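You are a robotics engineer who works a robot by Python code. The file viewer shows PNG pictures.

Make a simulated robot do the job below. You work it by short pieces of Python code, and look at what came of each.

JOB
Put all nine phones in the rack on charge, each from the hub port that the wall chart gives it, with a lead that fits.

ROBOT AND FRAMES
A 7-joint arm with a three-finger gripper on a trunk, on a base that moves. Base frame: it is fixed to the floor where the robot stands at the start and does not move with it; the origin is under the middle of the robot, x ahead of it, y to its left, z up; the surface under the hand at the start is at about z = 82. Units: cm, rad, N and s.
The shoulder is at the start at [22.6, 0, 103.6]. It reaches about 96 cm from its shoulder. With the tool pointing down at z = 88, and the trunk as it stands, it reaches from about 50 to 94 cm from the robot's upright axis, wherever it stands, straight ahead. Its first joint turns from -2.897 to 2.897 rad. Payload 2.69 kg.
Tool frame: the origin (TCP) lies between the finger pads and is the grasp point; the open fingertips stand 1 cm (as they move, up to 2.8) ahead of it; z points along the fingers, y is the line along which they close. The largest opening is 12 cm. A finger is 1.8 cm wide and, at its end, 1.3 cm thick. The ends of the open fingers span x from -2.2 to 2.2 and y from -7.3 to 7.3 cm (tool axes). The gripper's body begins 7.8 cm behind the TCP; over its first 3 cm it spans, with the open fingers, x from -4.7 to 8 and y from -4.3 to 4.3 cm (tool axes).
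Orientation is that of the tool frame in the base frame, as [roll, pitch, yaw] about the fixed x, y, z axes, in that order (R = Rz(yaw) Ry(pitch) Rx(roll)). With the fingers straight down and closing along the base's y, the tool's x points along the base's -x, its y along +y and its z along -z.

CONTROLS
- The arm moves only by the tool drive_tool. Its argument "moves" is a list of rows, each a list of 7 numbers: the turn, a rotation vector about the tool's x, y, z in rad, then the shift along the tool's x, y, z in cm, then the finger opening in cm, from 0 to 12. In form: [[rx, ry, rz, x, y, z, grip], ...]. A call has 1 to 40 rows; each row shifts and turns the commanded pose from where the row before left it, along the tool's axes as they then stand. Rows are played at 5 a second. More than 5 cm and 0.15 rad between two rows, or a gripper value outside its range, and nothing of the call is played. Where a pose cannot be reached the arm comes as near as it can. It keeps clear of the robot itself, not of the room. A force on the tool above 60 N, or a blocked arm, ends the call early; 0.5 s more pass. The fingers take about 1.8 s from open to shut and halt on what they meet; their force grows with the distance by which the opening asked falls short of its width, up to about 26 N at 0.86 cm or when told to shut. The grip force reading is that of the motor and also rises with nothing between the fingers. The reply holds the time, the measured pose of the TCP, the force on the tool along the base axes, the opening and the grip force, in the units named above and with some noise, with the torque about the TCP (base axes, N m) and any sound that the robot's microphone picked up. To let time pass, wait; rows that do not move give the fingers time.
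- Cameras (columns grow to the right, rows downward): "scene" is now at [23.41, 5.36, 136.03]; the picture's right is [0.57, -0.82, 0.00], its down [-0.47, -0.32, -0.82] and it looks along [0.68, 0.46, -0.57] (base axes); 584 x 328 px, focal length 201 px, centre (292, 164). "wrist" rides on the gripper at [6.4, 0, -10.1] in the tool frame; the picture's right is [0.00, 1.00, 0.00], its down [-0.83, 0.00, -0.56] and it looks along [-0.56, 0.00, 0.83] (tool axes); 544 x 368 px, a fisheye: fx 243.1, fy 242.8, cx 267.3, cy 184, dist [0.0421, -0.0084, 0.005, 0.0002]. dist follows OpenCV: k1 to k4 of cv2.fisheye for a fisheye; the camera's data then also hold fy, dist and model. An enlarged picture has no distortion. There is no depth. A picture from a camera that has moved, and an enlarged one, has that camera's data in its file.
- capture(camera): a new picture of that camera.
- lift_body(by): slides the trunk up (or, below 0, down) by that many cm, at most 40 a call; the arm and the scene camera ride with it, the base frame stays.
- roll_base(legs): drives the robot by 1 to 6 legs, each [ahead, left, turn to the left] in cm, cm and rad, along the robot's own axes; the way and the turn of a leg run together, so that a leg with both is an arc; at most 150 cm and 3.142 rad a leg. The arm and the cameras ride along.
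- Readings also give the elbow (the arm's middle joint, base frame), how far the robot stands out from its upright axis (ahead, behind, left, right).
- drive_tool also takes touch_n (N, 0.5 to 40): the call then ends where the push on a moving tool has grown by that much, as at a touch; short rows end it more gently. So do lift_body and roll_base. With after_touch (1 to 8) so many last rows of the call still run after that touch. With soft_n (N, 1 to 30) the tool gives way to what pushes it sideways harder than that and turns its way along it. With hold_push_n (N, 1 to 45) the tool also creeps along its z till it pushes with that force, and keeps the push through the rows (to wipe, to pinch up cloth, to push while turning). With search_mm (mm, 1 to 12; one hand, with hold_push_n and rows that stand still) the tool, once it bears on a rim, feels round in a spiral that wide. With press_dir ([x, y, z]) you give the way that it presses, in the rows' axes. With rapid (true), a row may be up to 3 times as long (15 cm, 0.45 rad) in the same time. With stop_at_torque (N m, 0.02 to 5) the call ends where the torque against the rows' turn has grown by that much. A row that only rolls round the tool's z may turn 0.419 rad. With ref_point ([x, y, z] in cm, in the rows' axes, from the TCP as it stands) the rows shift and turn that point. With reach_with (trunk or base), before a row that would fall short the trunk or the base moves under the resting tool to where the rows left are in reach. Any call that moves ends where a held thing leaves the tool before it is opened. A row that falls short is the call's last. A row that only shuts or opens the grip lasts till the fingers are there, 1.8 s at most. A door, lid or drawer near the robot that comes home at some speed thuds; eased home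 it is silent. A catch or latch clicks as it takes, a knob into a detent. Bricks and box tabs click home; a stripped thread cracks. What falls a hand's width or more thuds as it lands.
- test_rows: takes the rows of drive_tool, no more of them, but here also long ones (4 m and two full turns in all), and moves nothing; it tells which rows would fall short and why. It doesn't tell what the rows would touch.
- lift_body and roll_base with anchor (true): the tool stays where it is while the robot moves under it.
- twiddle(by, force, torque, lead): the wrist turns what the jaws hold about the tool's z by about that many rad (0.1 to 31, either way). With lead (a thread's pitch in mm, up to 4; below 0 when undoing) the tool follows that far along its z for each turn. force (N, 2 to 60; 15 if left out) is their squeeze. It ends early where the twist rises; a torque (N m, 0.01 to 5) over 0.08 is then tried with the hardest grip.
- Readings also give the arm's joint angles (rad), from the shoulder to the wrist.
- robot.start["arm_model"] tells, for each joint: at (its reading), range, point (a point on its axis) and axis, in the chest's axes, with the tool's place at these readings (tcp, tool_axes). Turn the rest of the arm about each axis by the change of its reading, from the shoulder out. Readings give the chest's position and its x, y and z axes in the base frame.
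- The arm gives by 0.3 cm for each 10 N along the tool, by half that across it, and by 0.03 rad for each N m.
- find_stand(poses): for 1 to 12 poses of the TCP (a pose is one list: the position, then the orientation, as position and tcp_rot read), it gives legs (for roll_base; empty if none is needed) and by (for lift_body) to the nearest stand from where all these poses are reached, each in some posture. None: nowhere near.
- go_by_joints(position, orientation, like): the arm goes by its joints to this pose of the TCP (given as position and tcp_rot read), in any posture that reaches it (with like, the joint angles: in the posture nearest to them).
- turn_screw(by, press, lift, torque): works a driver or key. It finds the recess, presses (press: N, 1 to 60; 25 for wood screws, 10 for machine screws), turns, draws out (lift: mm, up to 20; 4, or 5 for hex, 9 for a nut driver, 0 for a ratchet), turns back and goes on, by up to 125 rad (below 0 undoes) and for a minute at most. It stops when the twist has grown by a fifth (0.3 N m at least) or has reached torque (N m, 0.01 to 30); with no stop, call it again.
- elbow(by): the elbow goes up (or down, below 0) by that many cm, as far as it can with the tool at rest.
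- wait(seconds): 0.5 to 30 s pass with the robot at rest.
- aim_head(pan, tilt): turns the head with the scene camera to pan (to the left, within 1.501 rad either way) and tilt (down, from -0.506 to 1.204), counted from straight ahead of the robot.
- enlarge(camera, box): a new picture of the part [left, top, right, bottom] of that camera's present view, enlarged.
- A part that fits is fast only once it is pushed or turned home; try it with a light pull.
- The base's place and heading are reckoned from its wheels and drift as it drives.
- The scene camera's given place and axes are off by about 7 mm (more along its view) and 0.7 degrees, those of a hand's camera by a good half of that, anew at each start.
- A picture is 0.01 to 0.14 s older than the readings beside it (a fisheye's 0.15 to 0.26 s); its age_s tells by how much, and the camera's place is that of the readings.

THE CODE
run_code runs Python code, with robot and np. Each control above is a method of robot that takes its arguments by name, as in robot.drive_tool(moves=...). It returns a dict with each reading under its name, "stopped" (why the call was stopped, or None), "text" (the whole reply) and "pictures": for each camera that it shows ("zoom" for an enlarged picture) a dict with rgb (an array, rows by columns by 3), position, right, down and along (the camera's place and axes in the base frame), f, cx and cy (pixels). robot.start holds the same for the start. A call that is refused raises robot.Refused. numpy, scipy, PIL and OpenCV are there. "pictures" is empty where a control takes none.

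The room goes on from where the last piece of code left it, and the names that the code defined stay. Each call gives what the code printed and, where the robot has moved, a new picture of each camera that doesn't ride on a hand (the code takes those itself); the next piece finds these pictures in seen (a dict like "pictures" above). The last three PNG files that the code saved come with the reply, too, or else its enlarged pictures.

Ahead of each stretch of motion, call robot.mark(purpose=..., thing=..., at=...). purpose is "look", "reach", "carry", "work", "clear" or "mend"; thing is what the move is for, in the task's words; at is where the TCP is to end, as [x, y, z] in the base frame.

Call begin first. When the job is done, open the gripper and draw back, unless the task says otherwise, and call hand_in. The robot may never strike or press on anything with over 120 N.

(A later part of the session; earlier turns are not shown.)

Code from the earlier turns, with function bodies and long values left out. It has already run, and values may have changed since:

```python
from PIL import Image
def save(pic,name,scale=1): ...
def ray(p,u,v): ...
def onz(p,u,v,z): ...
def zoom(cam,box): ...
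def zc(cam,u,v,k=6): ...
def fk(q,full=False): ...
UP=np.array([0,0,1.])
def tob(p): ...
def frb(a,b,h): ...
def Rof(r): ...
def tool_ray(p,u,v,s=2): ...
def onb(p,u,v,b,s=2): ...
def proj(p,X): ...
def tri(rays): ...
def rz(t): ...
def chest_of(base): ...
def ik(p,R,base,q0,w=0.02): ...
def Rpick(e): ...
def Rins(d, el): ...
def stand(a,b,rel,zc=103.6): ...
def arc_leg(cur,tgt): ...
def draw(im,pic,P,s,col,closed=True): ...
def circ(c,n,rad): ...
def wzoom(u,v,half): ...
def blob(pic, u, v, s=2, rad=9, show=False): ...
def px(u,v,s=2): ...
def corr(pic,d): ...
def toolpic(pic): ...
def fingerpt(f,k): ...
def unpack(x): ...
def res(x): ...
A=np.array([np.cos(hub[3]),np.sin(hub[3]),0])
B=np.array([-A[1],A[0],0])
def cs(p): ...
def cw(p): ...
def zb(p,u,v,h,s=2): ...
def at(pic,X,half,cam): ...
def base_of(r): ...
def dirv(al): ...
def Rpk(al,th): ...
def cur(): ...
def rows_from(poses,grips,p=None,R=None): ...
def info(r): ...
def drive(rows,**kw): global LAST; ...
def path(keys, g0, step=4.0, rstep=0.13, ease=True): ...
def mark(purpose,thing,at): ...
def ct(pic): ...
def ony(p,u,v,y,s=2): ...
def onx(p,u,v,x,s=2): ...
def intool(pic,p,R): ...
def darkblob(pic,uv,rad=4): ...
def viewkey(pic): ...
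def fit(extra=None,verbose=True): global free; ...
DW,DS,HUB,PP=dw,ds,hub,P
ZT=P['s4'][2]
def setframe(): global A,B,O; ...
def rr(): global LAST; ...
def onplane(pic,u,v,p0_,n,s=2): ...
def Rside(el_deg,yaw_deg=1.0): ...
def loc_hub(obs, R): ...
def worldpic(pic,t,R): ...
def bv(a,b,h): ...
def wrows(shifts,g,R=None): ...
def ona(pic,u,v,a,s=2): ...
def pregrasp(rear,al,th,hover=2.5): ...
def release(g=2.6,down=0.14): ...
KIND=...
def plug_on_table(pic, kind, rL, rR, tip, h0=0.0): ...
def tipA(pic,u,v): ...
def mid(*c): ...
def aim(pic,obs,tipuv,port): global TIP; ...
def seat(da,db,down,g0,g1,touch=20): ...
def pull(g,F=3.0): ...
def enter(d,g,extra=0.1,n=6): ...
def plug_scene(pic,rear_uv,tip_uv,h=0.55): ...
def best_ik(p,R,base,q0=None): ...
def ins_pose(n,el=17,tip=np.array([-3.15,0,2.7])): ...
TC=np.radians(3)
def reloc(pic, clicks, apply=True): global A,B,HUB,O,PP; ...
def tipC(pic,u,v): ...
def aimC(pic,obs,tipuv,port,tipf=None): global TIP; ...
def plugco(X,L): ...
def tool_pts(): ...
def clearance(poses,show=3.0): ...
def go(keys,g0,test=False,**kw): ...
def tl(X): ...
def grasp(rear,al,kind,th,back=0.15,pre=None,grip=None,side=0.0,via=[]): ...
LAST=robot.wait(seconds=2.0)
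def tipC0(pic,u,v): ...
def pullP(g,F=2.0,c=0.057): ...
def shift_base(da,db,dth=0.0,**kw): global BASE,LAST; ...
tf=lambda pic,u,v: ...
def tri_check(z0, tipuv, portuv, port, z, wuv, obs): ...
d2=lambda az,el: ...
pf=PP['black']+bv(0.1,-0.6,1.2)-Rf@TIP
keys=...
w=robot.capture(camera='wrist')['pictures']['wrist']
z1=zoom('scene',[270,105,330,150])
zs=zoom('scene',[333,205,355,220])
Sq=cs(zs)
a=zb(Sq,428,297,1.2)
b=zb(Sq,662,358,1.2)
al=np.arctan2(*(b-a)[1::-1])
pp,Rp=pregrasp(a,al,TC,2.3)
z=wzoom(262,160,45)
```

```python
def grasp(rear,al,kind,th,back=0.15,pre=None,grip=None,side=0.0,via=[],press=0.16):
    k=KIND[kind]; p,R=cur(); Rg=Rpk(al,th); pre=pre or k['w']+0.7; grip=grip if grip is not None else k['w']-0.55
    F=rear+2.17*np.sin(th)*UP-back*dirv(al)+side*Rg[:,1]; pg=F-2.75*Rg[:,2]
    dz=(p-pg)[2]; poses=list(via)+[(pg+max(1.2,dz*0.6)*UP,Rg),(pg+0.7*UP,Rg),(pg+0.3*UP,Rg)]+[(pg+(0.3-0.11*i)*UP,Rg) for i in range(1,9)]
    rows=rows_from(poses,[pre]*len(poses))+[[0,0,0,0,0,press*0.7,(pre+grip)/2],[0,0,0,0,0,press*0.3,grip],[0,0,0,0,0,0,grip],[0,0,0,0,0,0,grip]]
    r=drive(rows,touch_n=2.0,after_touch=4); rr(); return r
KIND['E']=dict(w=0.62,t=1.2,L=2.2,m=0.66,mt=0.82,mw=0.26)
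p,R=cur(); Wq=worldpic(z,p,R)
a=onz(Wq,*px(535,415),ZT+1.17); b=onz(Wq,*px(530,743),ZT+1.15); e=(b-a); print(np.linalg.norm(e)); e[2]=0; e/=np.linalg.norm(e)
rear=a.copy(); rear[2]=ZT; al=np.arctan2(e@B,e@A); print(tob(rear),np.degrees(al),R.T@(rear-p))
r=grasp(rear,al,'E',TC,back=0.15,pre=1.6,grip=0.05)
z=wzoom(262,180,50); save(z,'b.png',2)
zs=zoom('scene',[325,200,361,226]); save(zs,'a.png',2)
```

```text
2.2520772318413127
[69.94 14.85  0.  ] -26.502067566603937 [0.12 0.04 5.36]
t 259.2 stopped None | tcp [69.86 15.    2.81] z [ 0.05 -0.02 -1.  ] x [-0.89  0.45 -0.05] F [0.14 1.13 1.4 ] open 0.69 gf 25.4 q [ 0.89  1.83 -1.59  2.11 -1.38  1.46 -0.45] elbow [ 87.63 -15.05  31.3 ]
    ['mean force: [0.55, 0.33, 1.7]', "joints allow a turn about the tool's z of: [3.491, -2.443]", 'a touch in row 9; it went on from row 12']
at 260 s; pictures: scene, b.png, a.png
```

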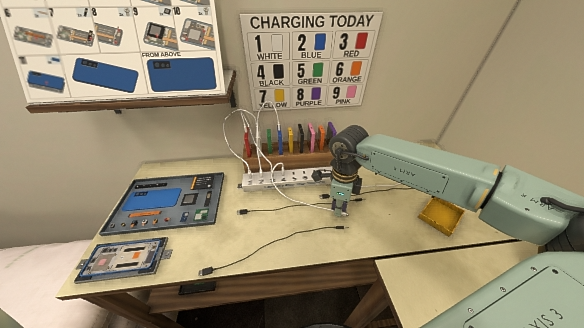

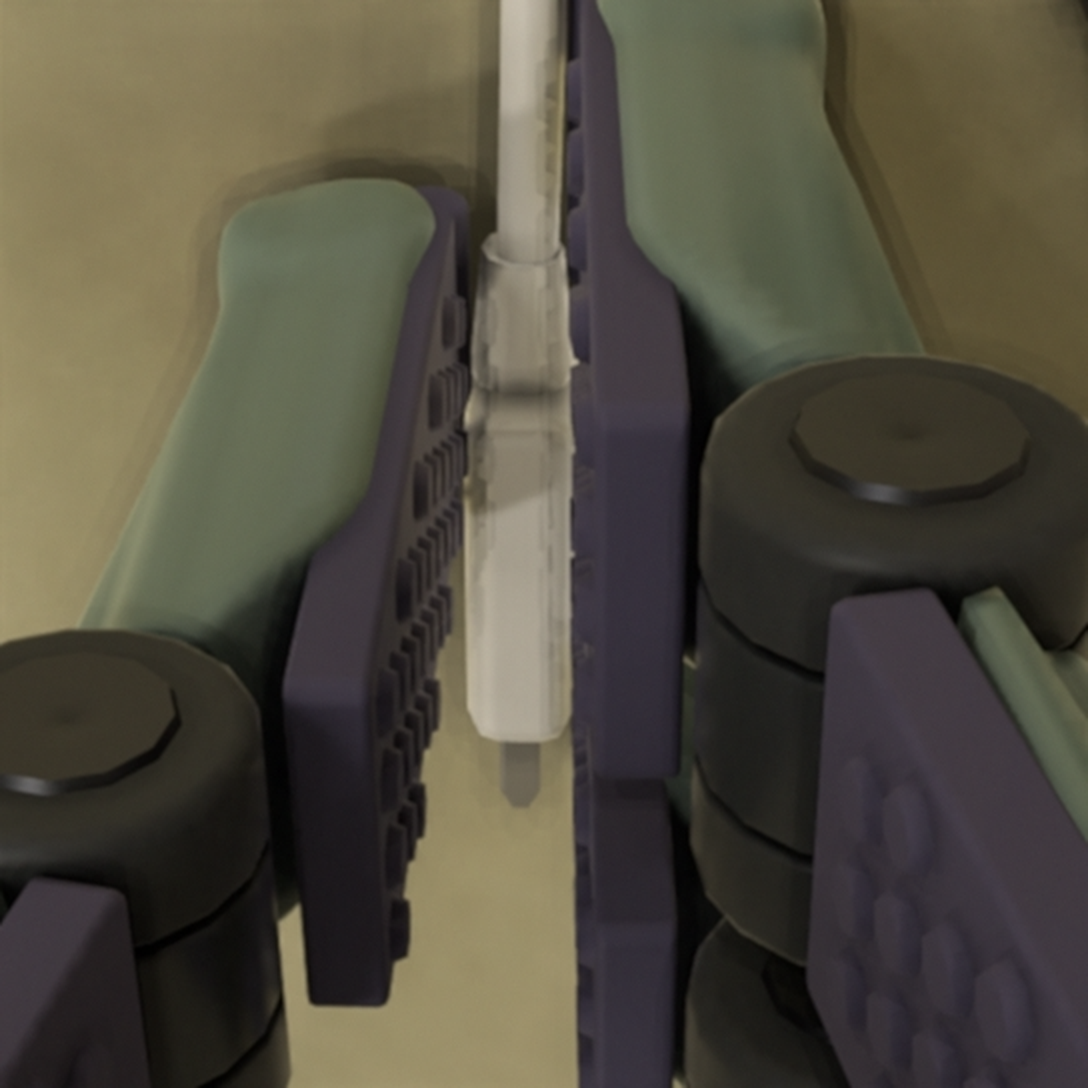

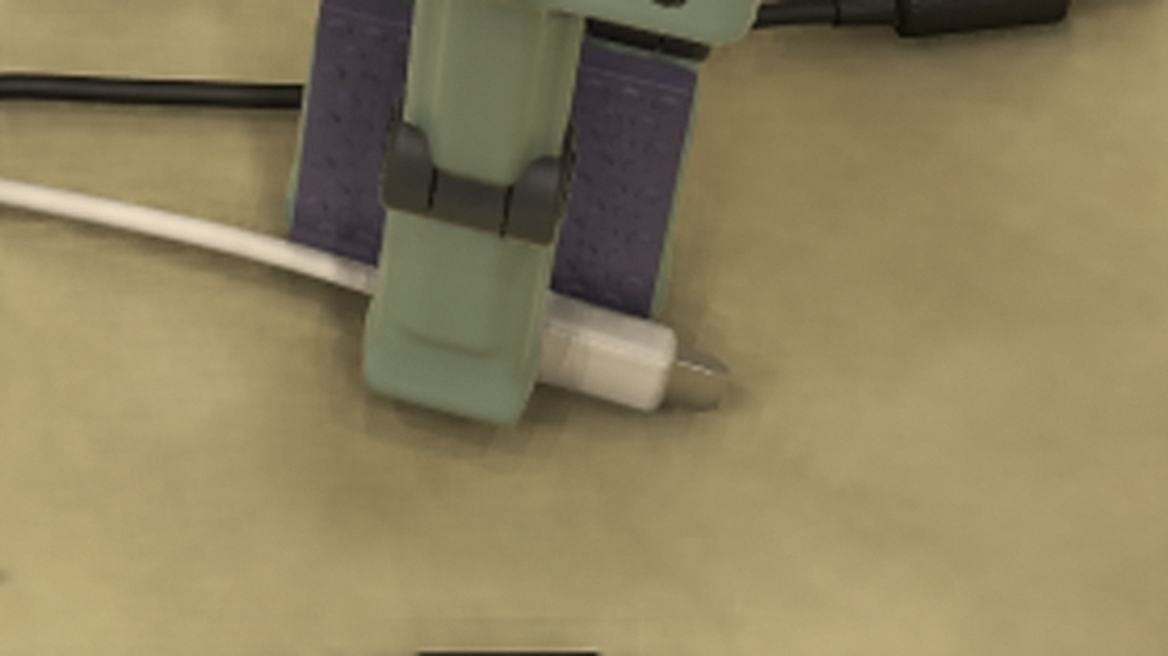

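```python
p,R=cur(); Wq=worldpic(z,p,R)
tn=onz(Wq,*px(520,806),ZT+0.93); TN=R.T@(tn-p); TIP=R.T@(tn-0.33*UP-p); print(TN,TIP, R.T@(onz(Wq,*px(520,741),ZT+1.15)-p),R.T@(onz(Wq,*px(520,430),ZT+1.17)-p))
g=0.05
Rf=d2(90,5); pf=PP['black']+bv(0.1,-0.5,1.2)-Rf@TIP; print(tob(pf))
keys=[(p+bv(-0.3,0.3,3.5),R,g),(frb(67,18,13),d2(132,68),g),(frb(63.5,27,21),d2(100,28),g),(pf+bv(0,-1.8,1.2),Rf,g),(pf,Rf,g)]
mark('carry',"port 4's lead to the black phone",pf)
go(keys,g,rstep=0.145); rr()
z=wzoom(262,205,50); save(z,'b.png',2)
w=robot.capture(camera='wrist')['pictures']['wrist']; save(w,'c.png',2)
z1=zoom('scene',[270,105,330,150]); save(z1,'a.png',2)
```

```text
[-2.94 -0.03  2.04] [-2.92 -0.03  2.37] [-2.25 -0.01  1.78] [-0.04  0.02  1.65]
[61.92 37.79 20.05]
clearance {'phones': (1.8, 16), 'table': (1.8, 0)} of 17
17 rows; test: every row is in reach
t 261.8 stopped stopped in row 9: the held thing left the tool; the commanded pose is now the measured one | tcp [66.24 19.3  14.96] z [-0.27  0.4  -0.87] x [-0.52  0.7   0.49] F [ 1.01  0.84 -0.6 ] open 0.01 gf 21.5 q [ 1.09  1.77 -1.28  2.15 -1.23  1.19 -0.07] elbow [ 88.57 -22.27  29.79]
    ["joints allow a turn about the tool's z of: [3.316, -2.967]", 'stopped in row 9: the held thing left the tool; the commanded pose is now the measured one']
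at 262 s; pictures: scene, b.png, c.png, a.png
```

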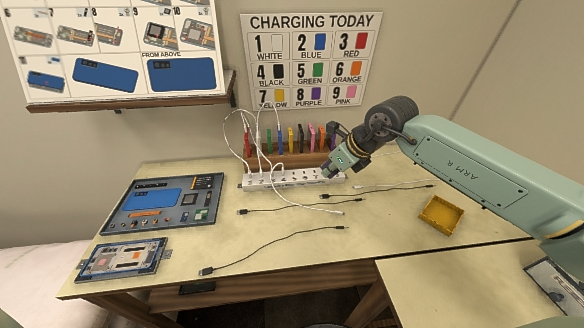

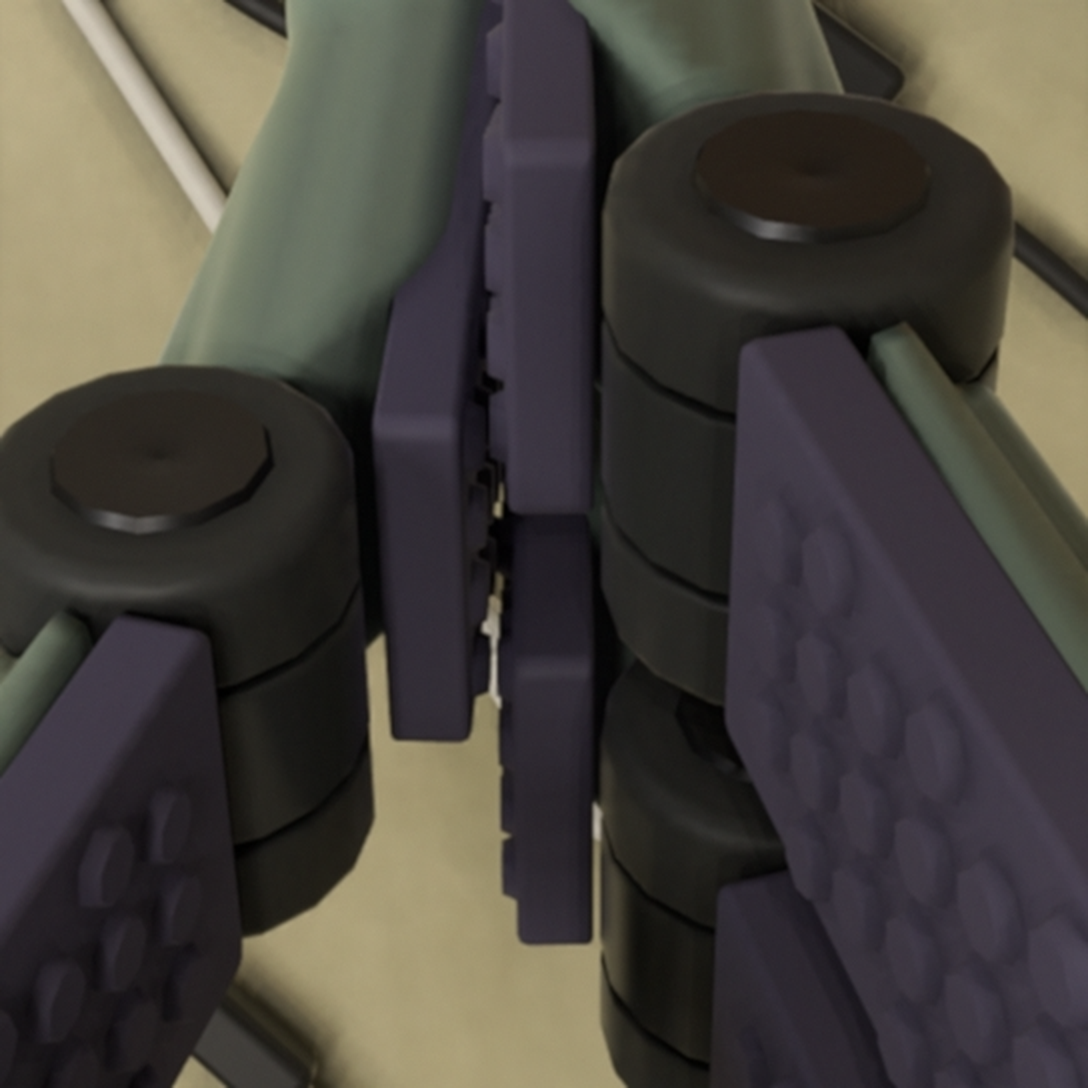

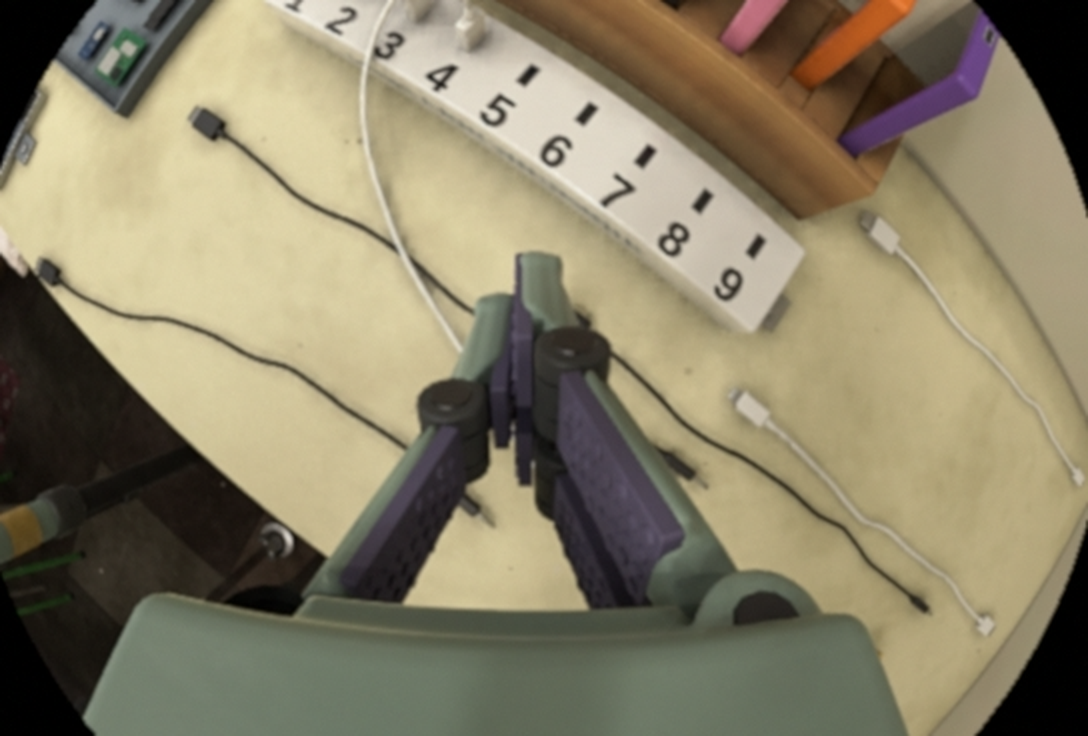

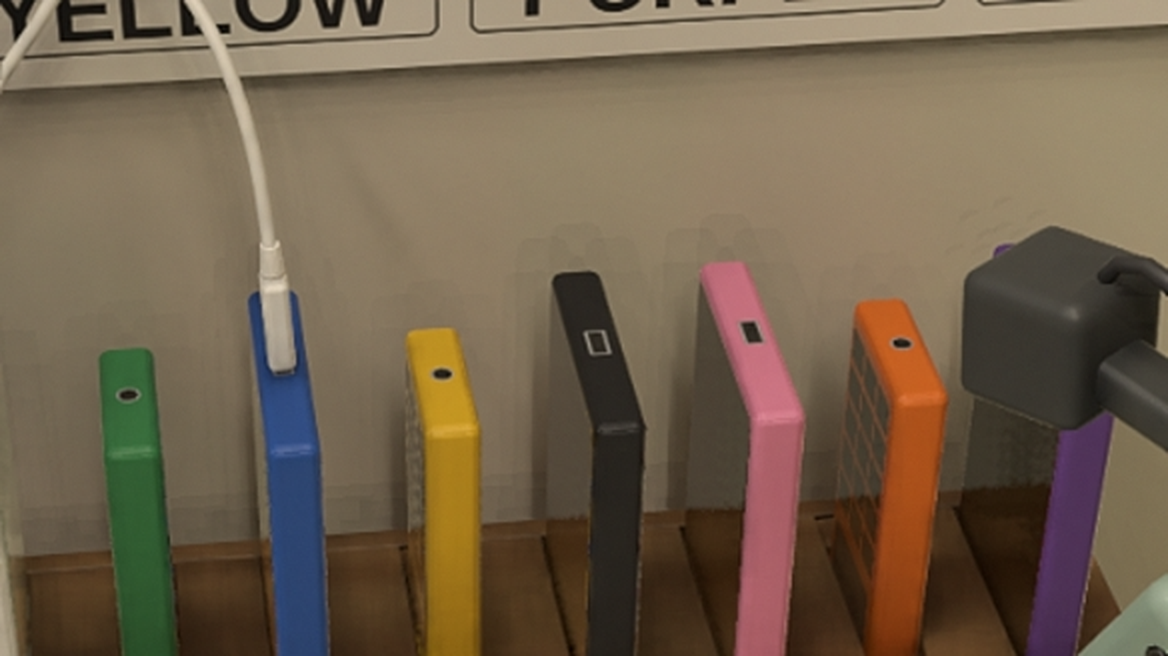

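```python
zs=zoom('scene',[330,205,352,220]); save(zs,'a.png',2)
z2=zoom('scene',[260,160,360,230]); save(z2,'b.png',2)
```

```text
at 262 s; pictures: a.png, b.png
```

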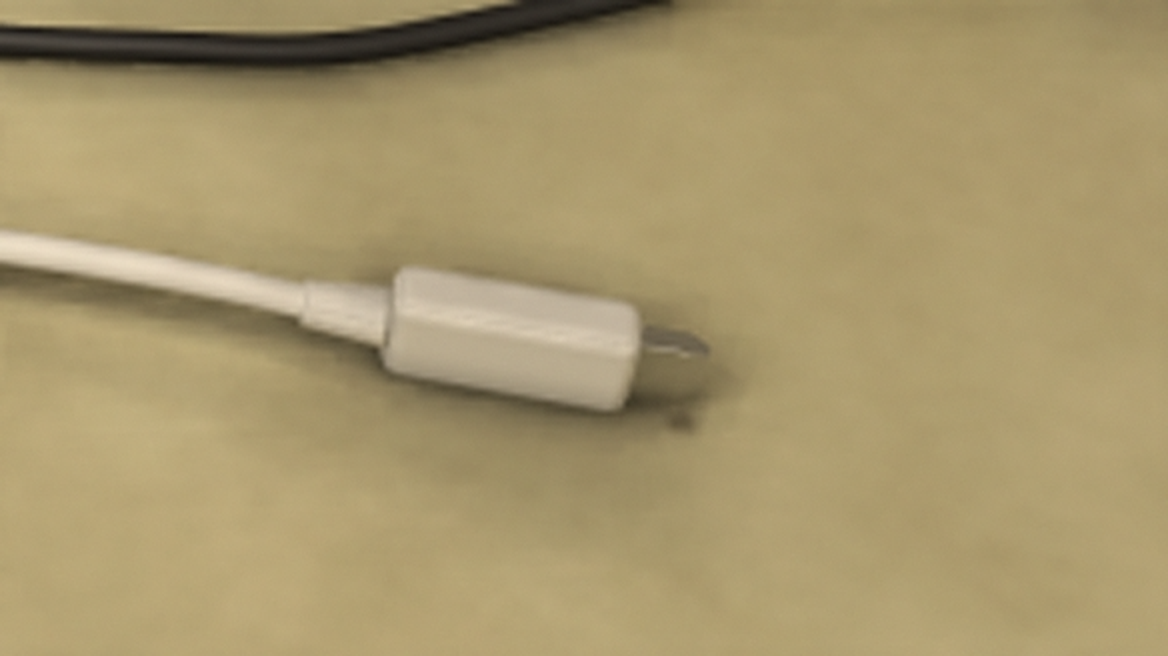

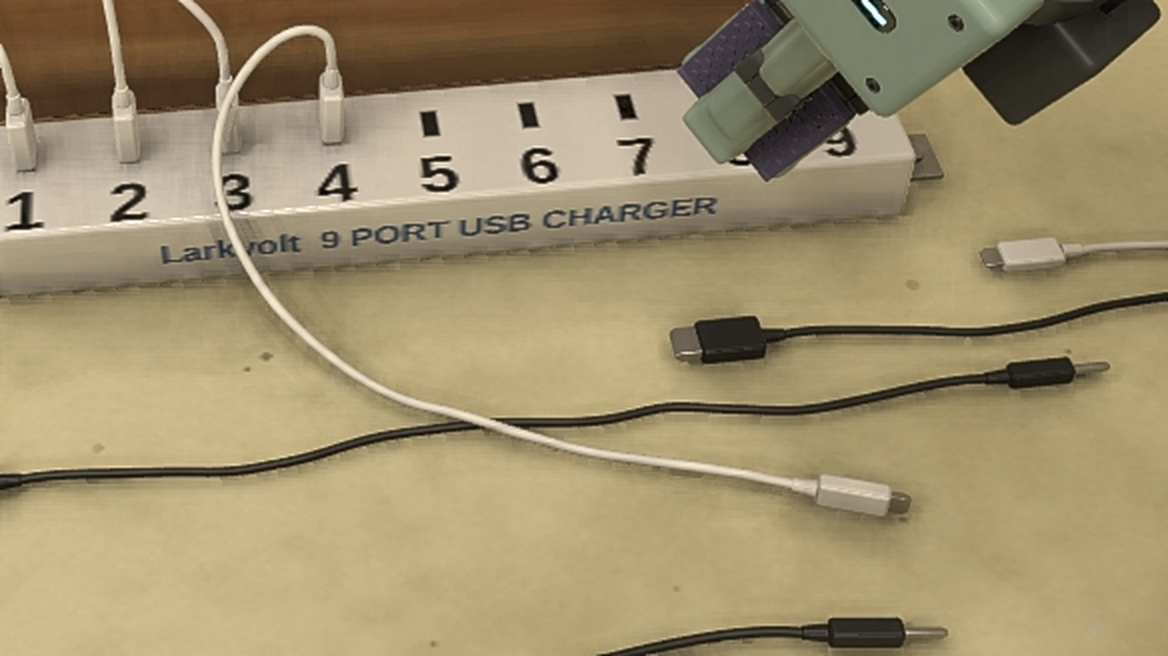

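```python
Sq=cs(zs); a=zb(Sq,398,287,1.2); b=zb(Sq,638,322,1.2); al=np.arctan2(*(b-a)[1::-1]); print(a,b,np.linalg.norm(a-b),np.degrees(al))
pp,Rp=pregrasp(a+np.array([-0.15,0.13,0]),al-0.02,TC,2.0)
mark('mend',"phone plug of port 4's lead",pp-2.0*UP)
go([(pp+bv(-0.3,0.2,2.5),d2(np.degrees(al)+176,88),1.6),(pp,Rp,1.6)],1.6,rstep=0.145); rr()
z=wzoom(262,160,45); save(z,'b.png',2)
```

```text
[68.92 14.97  1.2 ] [71.08 14.29  1.2 ] 2.267530126707889 -17.268982670237307
clearance {'table': (2.0, 7)} of 8
8 rows; test: every row is in reach
t 264.4 stopped None | tcp [68.35 15.18  5.02] z [ 0.05 -0.02 -1.  ] x [-0.95  0.32 -0.05] F [-0.67 -0.05 -0.1 ] open 1.61 gf 0.0 q [ 0.87  1.85 -1.54  2.11 -1.34  1.5  -0.57] elbow [ 86.79 -14.46  31.72]
    ["joints allow a turn about the tool's z of: [3.665, -2.443]"]
at 265 s; pictures: scene, b.png
```

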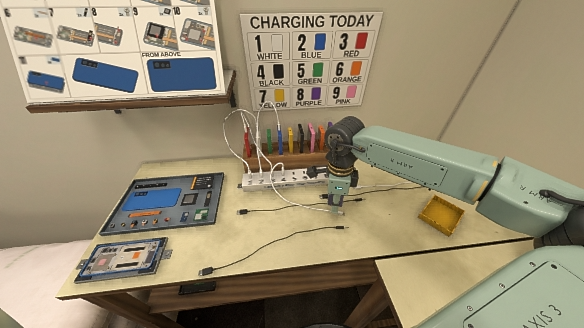

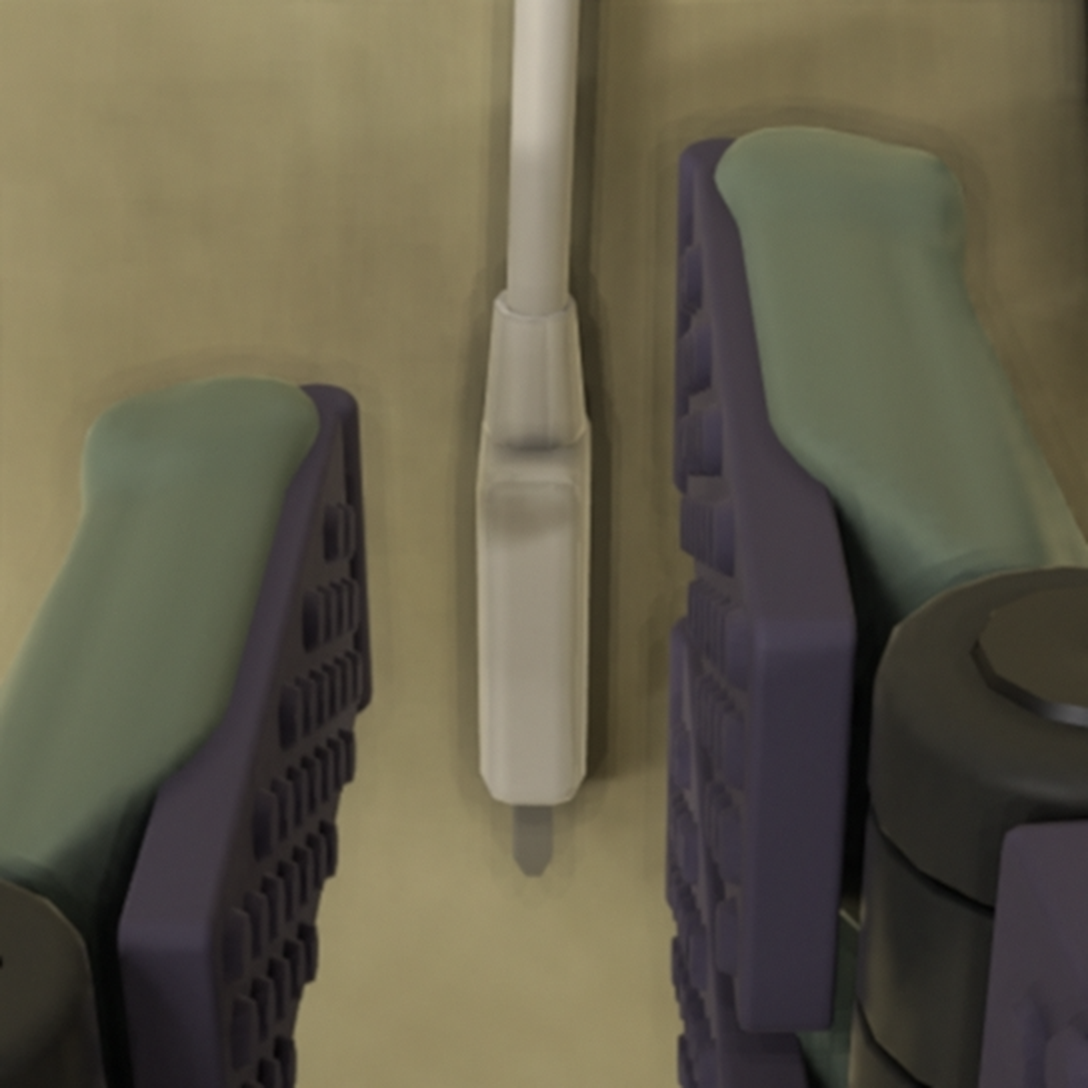

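```python
p,R=cur(); Wq=worldpic(z,p,R)
a=onz(Wq,*px(533,481),ZT+1.17); b=onz(Wq,*px(533,804),ZT+1.15); e=(b-a); print(np.linalg.norm(e)); e[2]=0; e/=np.linalg.norm(e)
rear=a.copy(); rear[2]=ZT; al=np.arctan2(e@B,e@A); print(tob(rear),np.degrees(al),R.T@(rear-p))
g=0.3
r=grasp(rear,al,'E',TC,back=0.1,pre=1.6,grip=g,press=0.12)
ims=[wzoom(262,180,40)]
mark('carry',"port 4's lead to the black phone",frb(61.9,37.8,20))
drive(wrows([(0,0,0.3),(0,0,0.5),(0,0,0.4)],g))
for i in range(3):
    rr(); print(LAST['opening'],LAST['grip_force']); ims.append(wzoom(262,180,40))
Image.fromarray(np.hstack([m['rgb'][:,170:370] for m in ims])).resize((1600,1088),Image.LANCZOS).save('b.png')
zs=zoom('scene',[325,195,361,221]); save(zs,'a.png',2)
```

```text
2.225732354586687
[68.7  15.09  0.  ] -19.342291710523888 [-0.13  0.04  5.03]
t 268.7 stopped None | tcp [68.54 15.05  2.87] z [ 0.05 -0.02 -1.  ] x [-0.94  0.33 -0.05] F [0.12 0.19 0.  ] open 0.67 gf 24.0 q [ 0.87  1.83 -1.58  2.12 -1.38  1.47 -0.55] elbow [ 87.5  -14.28  30.74]
    ['mean force: [-0.04, -0.11, -0.29]', "joints allow a turn about the tool's z of: [3.665, -2.443]", 'a touch in row 9; it went on from row 12']
t 270.1 stopped None | tcp [68.58 15.13  4.05] z [ 0.05 -0.02 -1.  ] x [-0.94  0.33 -0.05] F [-0.12  0.39 -0.6 ] open 0.67 gf 23.8 q [ 0.88  1.84 -1.56  2.11 -1.36  1.49 -0.55] elbow [ 87.13 -14.82  31.22]
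    ["joints allow a turn about the tool's z of: [3.665, -2.443]"]
0.67 24.3
0.67 24.6
0.67 23.8
at 272 s; pictures: scene, b.png, a.png
```

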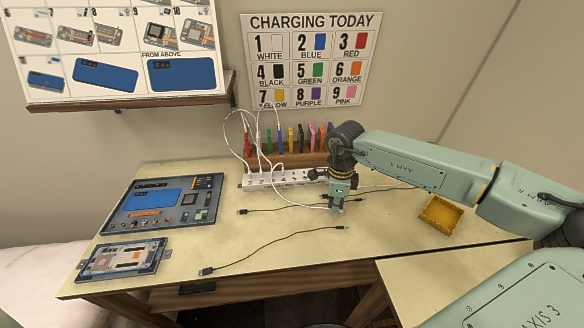

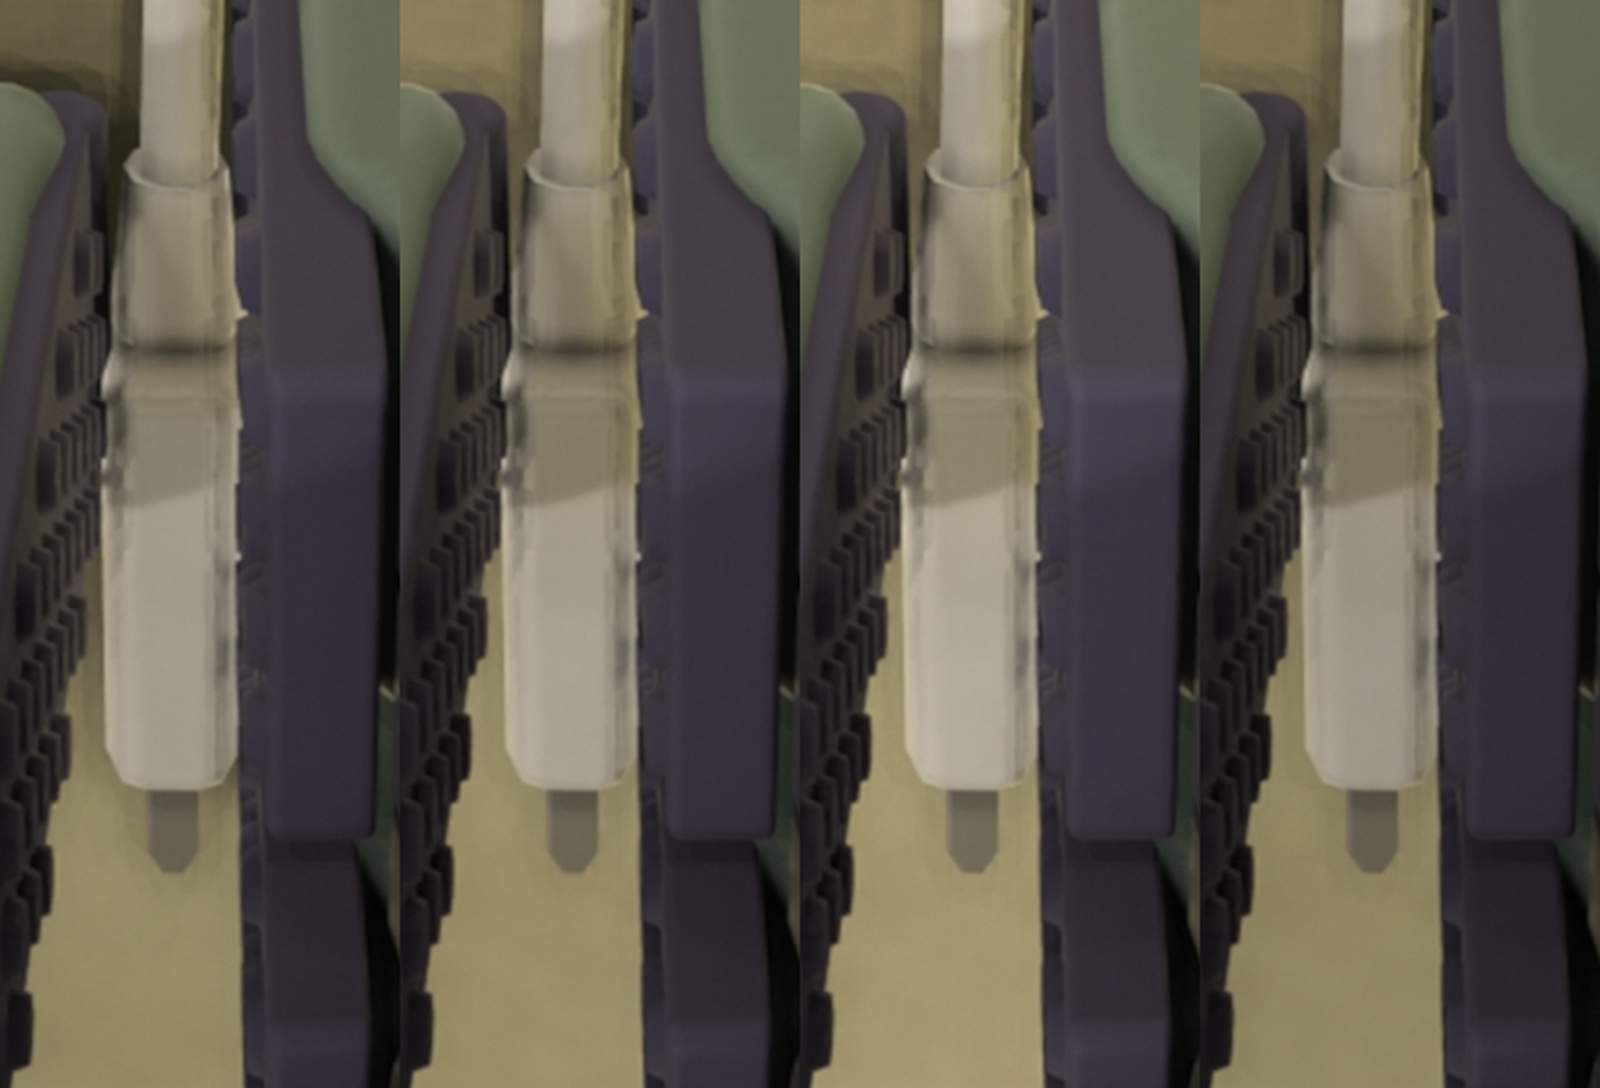

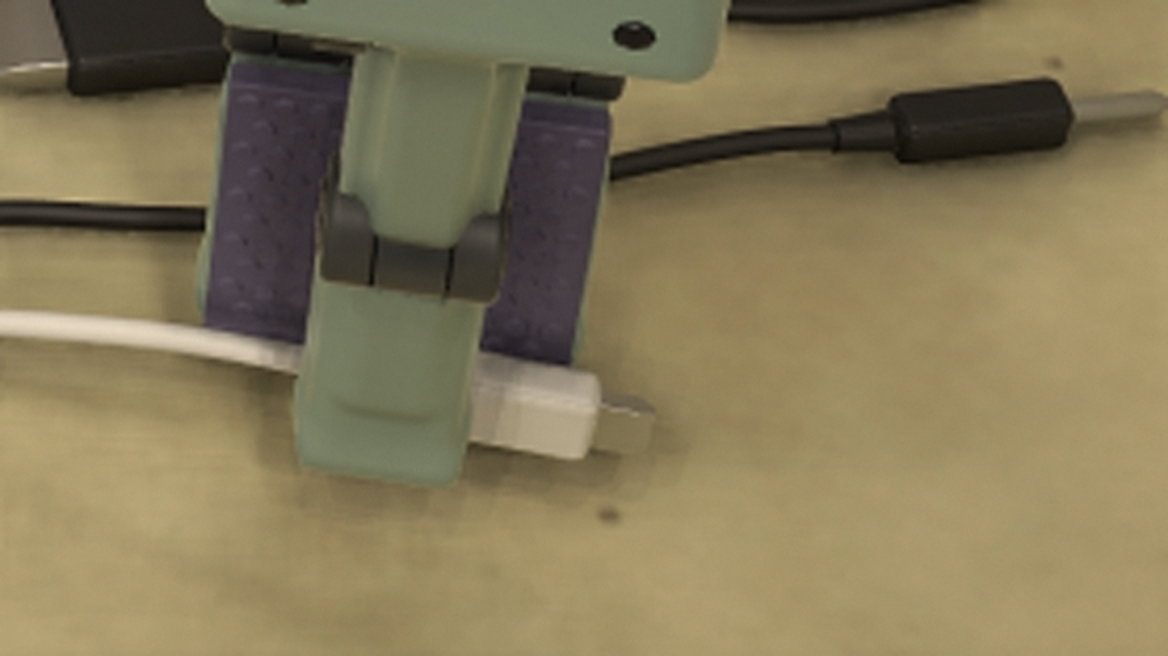

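```python
z=ims[-1]; p,R=cur()
keys=[(p+bv(-0.3,0.3,2.5),R,g),(frb(66.5,17.5,12),d2(140,70),g),(frb(64,23,18),d2(108,35),g)]
go(keys,g,step=2.2,rstep=0.08); rr()
z=wzoom(262,180,40); save(z,'b.png',2)
```

```text
clearance {'table': (2.3, 0)} of 20
20 rows; test: every row is in reach
t 275.9 stopped None | tcp [63.95 22.91 18.07] z [-0.25  0.78 -0.57] x [-0.18  0.54  0.82] F [-0.12 -0.19 -0.5 ] open 0.67 gf 24.4 q [ 1.18  1.67 -1.29  2.37 -1.71  0.81  0.49] elbow [ 89.29 -25.38  26.63]
    ["joints allow a turn about the tool's z of: [2.618, -3.491]"]
at 276 s; pictures: scene, b.png
```

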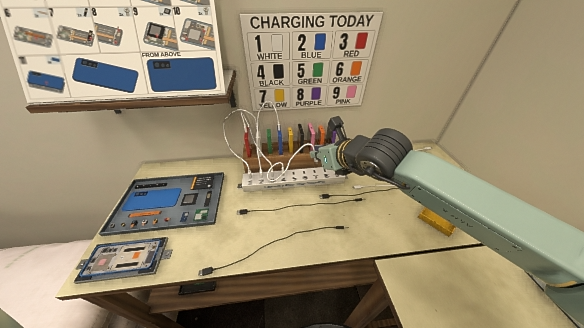

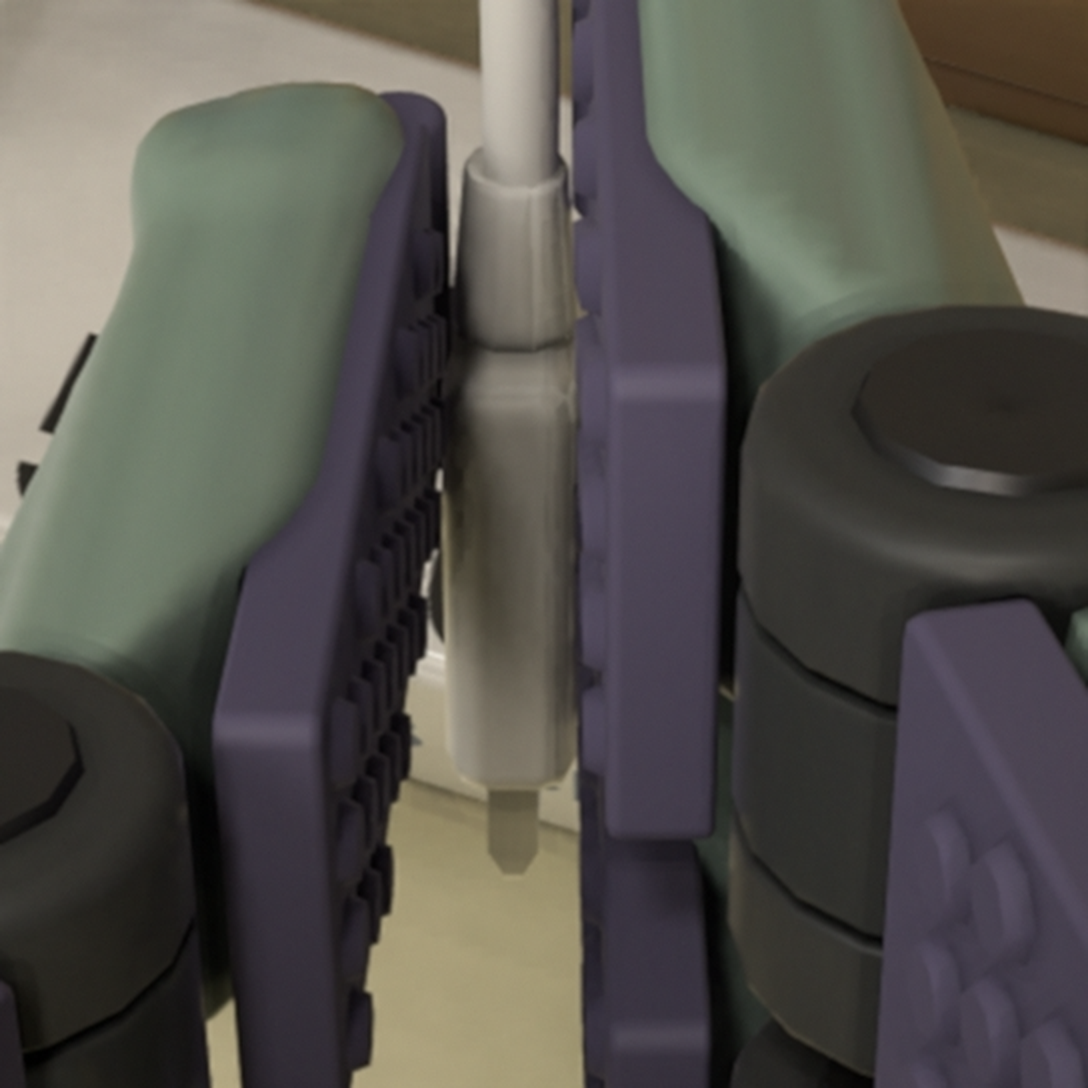

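```python
TN=onz(ct(z),*px(513,873),2.08); TIP=TN+np.array([0.02,0,0.33]); print(TIP)
Rf=d2(90,5); pf=PP['black']+bv(0.1,-0.5,1.2)-Rf@TIP; print(tob(pf))
keys=[(frb(62.5,31,21.5),d2(94,14),g),(pf+bv(0,-1.5,1.0),Rf,g),(pf,Rf,g)]
go(keys,g,step=2.2,rstep=0.08); rr()
z=wzoom(262,205,50); save(z,'b.png',2)
w=robot.capture(camera='wrist')['pictures']['wrist']; save(w,'c.png',2)
z1=zoom('scene',[260,95,340,165]); save(z1,'a.png',2)
```

```text
[-2.95 -0.03  2.41]
[61.91 37.75 20.08]
clearance {'phones': (1.8, 10)} of 11
11 rows; test: every row is in reach
t 280.1 stopped stopped in row 10: the arm was blocked (forearm on something outside); the commanded pose is now the measured one | tcp [61.93 36.62 22.22] z [-0.01  1.   -0.08] x [-0.01  0.08  1.  ] F [ 0.   -1.17  0.1 ] open 0.67 gf 24.5 q [ 0.73  1.15 -1.27  2.25 -2.85  1.    0.91] elbow [ 84.11 -10.18   8.  ]
    ["joints allow a turn about the tool's z of: [2.967, -4.014]", 'the forearm leant on something, up to 81 N', 'hardest press of base, trunk or arm so far: 45 N', 'stops so far: 1', 'stopped in row 10: the arm was blocked (forearm on something outside); the commanded pose is now the measured one']
at 281 s; hardest press of base, trunk or arm so far: 45 N; pictures: scene, b.png, c.png, a.png
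```

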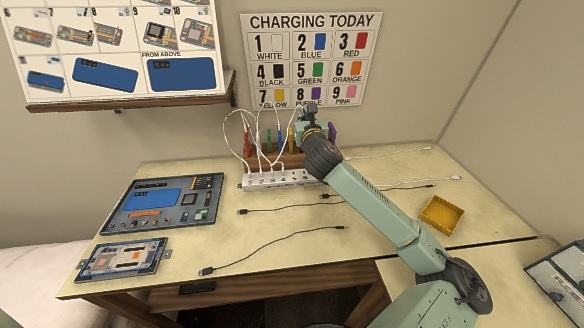

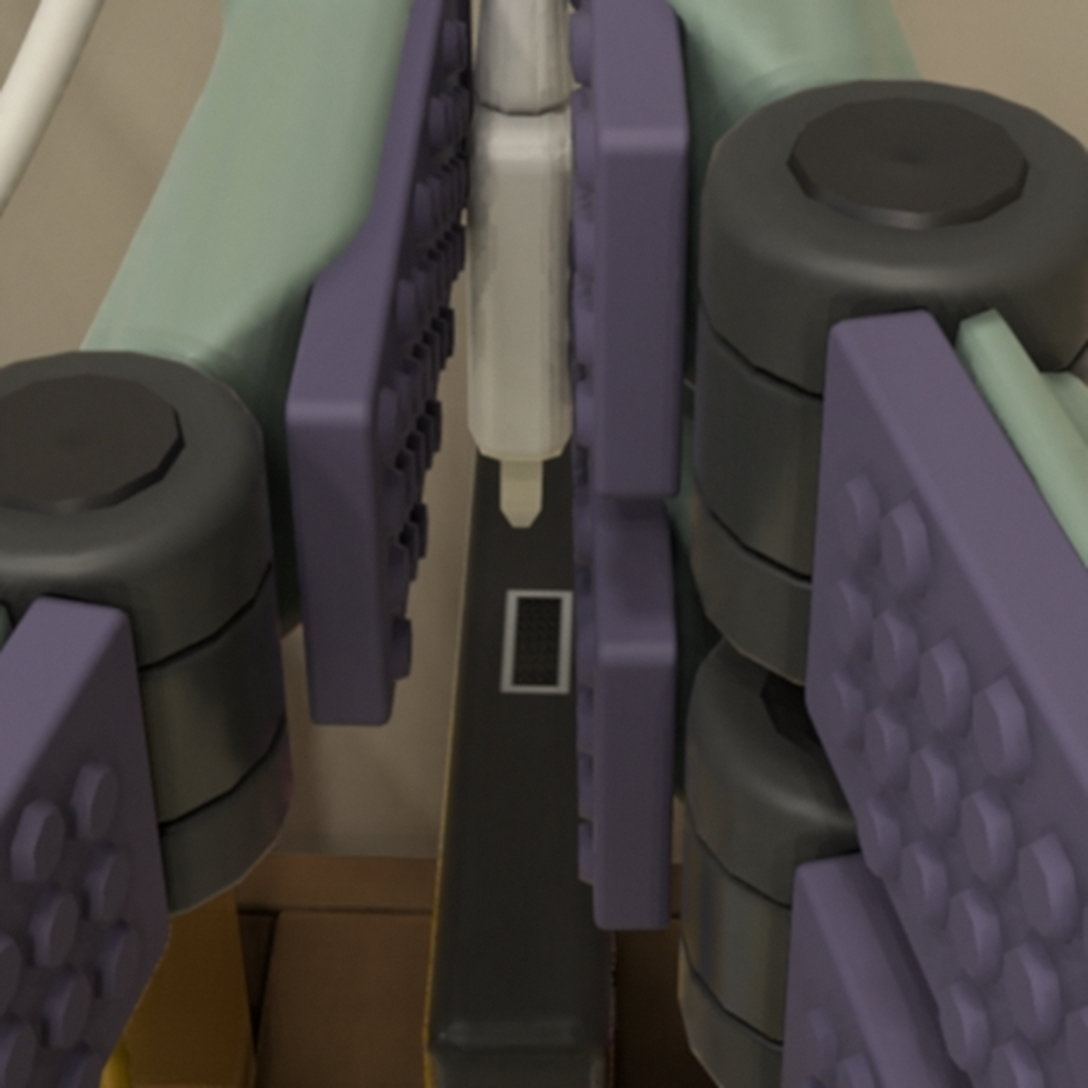

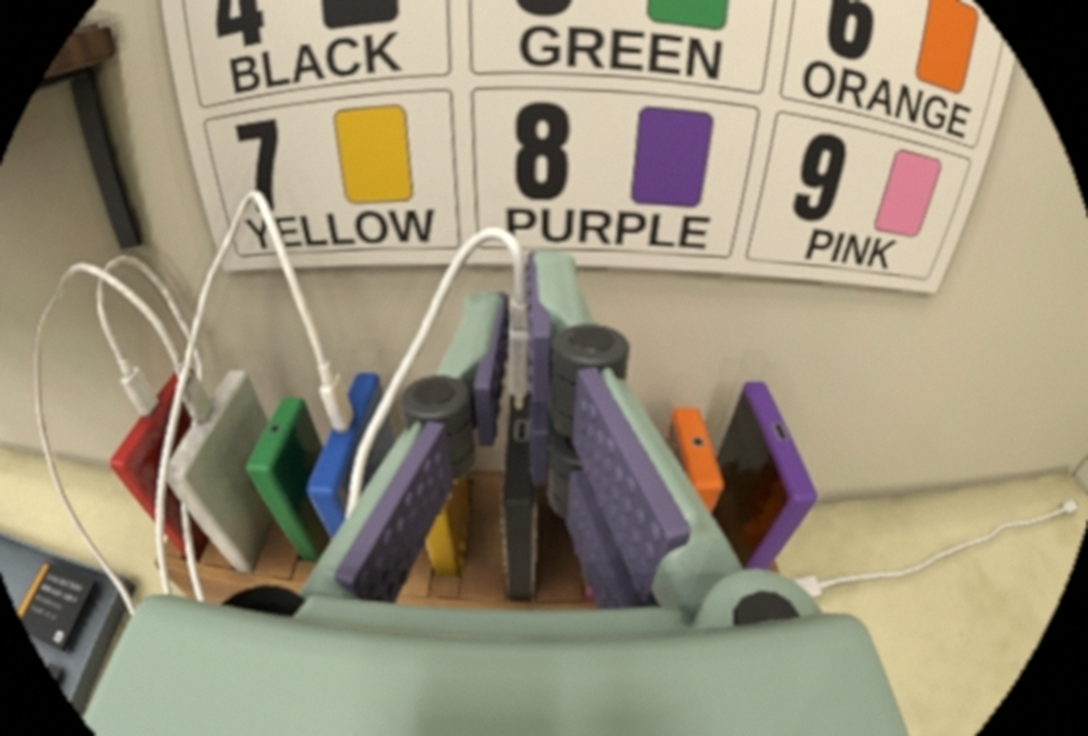

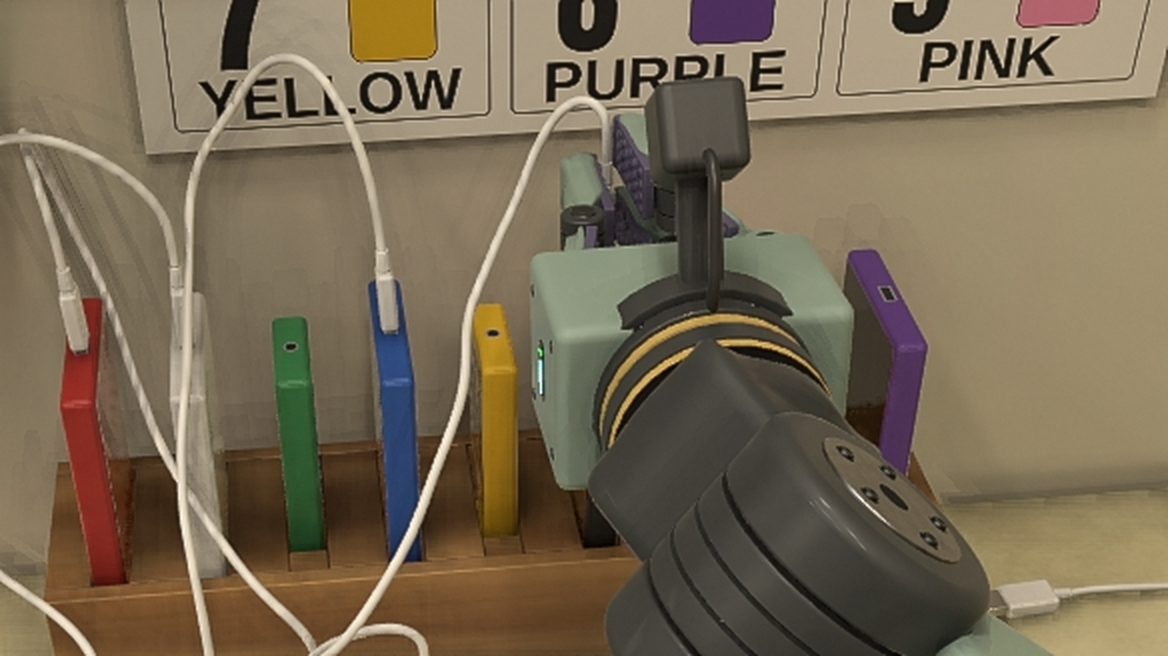

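```python
mark('mend',"lift the elbow off the side table",cur()[0])
LAST=robot.elbow(by=18); info(LAST); rr()
zs=zoom('scene',[370,220,584,328]); save(zs,'a.png',2)
print(robot.start['arm_model']); print(LAST['trunk travel left (down, up)'])
```

```text
t 281.3 stopped None | tcp [61.73 36.6  22.52] z [-0.01  1.   -0.08] x [-0.01  0.08  1.  ] F [-0.5  -0.53 -0.8 ] open 0.67 gf 24.3 q [ 0.76  1.25 -1.33  2.25 -2.86  0.98  1.03] elbow [ 85.72 -10.75  11.36]
    ['out of reach, approached as far as the arm can: row 1', 'hardest press of base, trunk or arm so far: 45 N', 'stops so far: 1']
{'at': [1.4207, 1.88094, -0.92276, 2.11185, -0.93724, 1.91306, -2.23228], 'range': [[-2.86234, 2.86234], [-1.15192, 2.16421], [-2.56563, 2.56563], [0.03491, 2.56563], [-2.86234, 2.86234], [-2.00713, 2.00713], [-3.00197, 3.00197]], 'point': [[10.0, 0.0, 10.0], [10.0, 0.0, 0.0], [11.54, -10.17, 3.3], [17.81, -32.83, 13.02], [26.29, -26.57, 18.85], [40.46, -8.37, 27.06], [40.46, -8.37, 20.06]], 'axis': [[0.0, 0.0, -1.0], [-0.9887, -0.1496, 0.0], [0.1425, -0.9416, 0.3052], [-0.6333, 0.1503, 0.7592], [0.5787, 0.7433, 0.3356], [-0.7891, 0.6143, 0.0], [-0.0001, 0.0, -1.0]], 'slides': [False, False, False, False, False, False, False], 'tcp': [40.46, -8.37, 3.52], 'tool_axes': [[-1.0, 0.0001, 0.0001], [0.0001, 1.0, 0.0], [-0.0001, 0.0, -1.0]]}
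[-61.5, -0.2]
at 282 s; hardest press of base, trunk or arm so far: 45 N; pictures: scene, a.png
```

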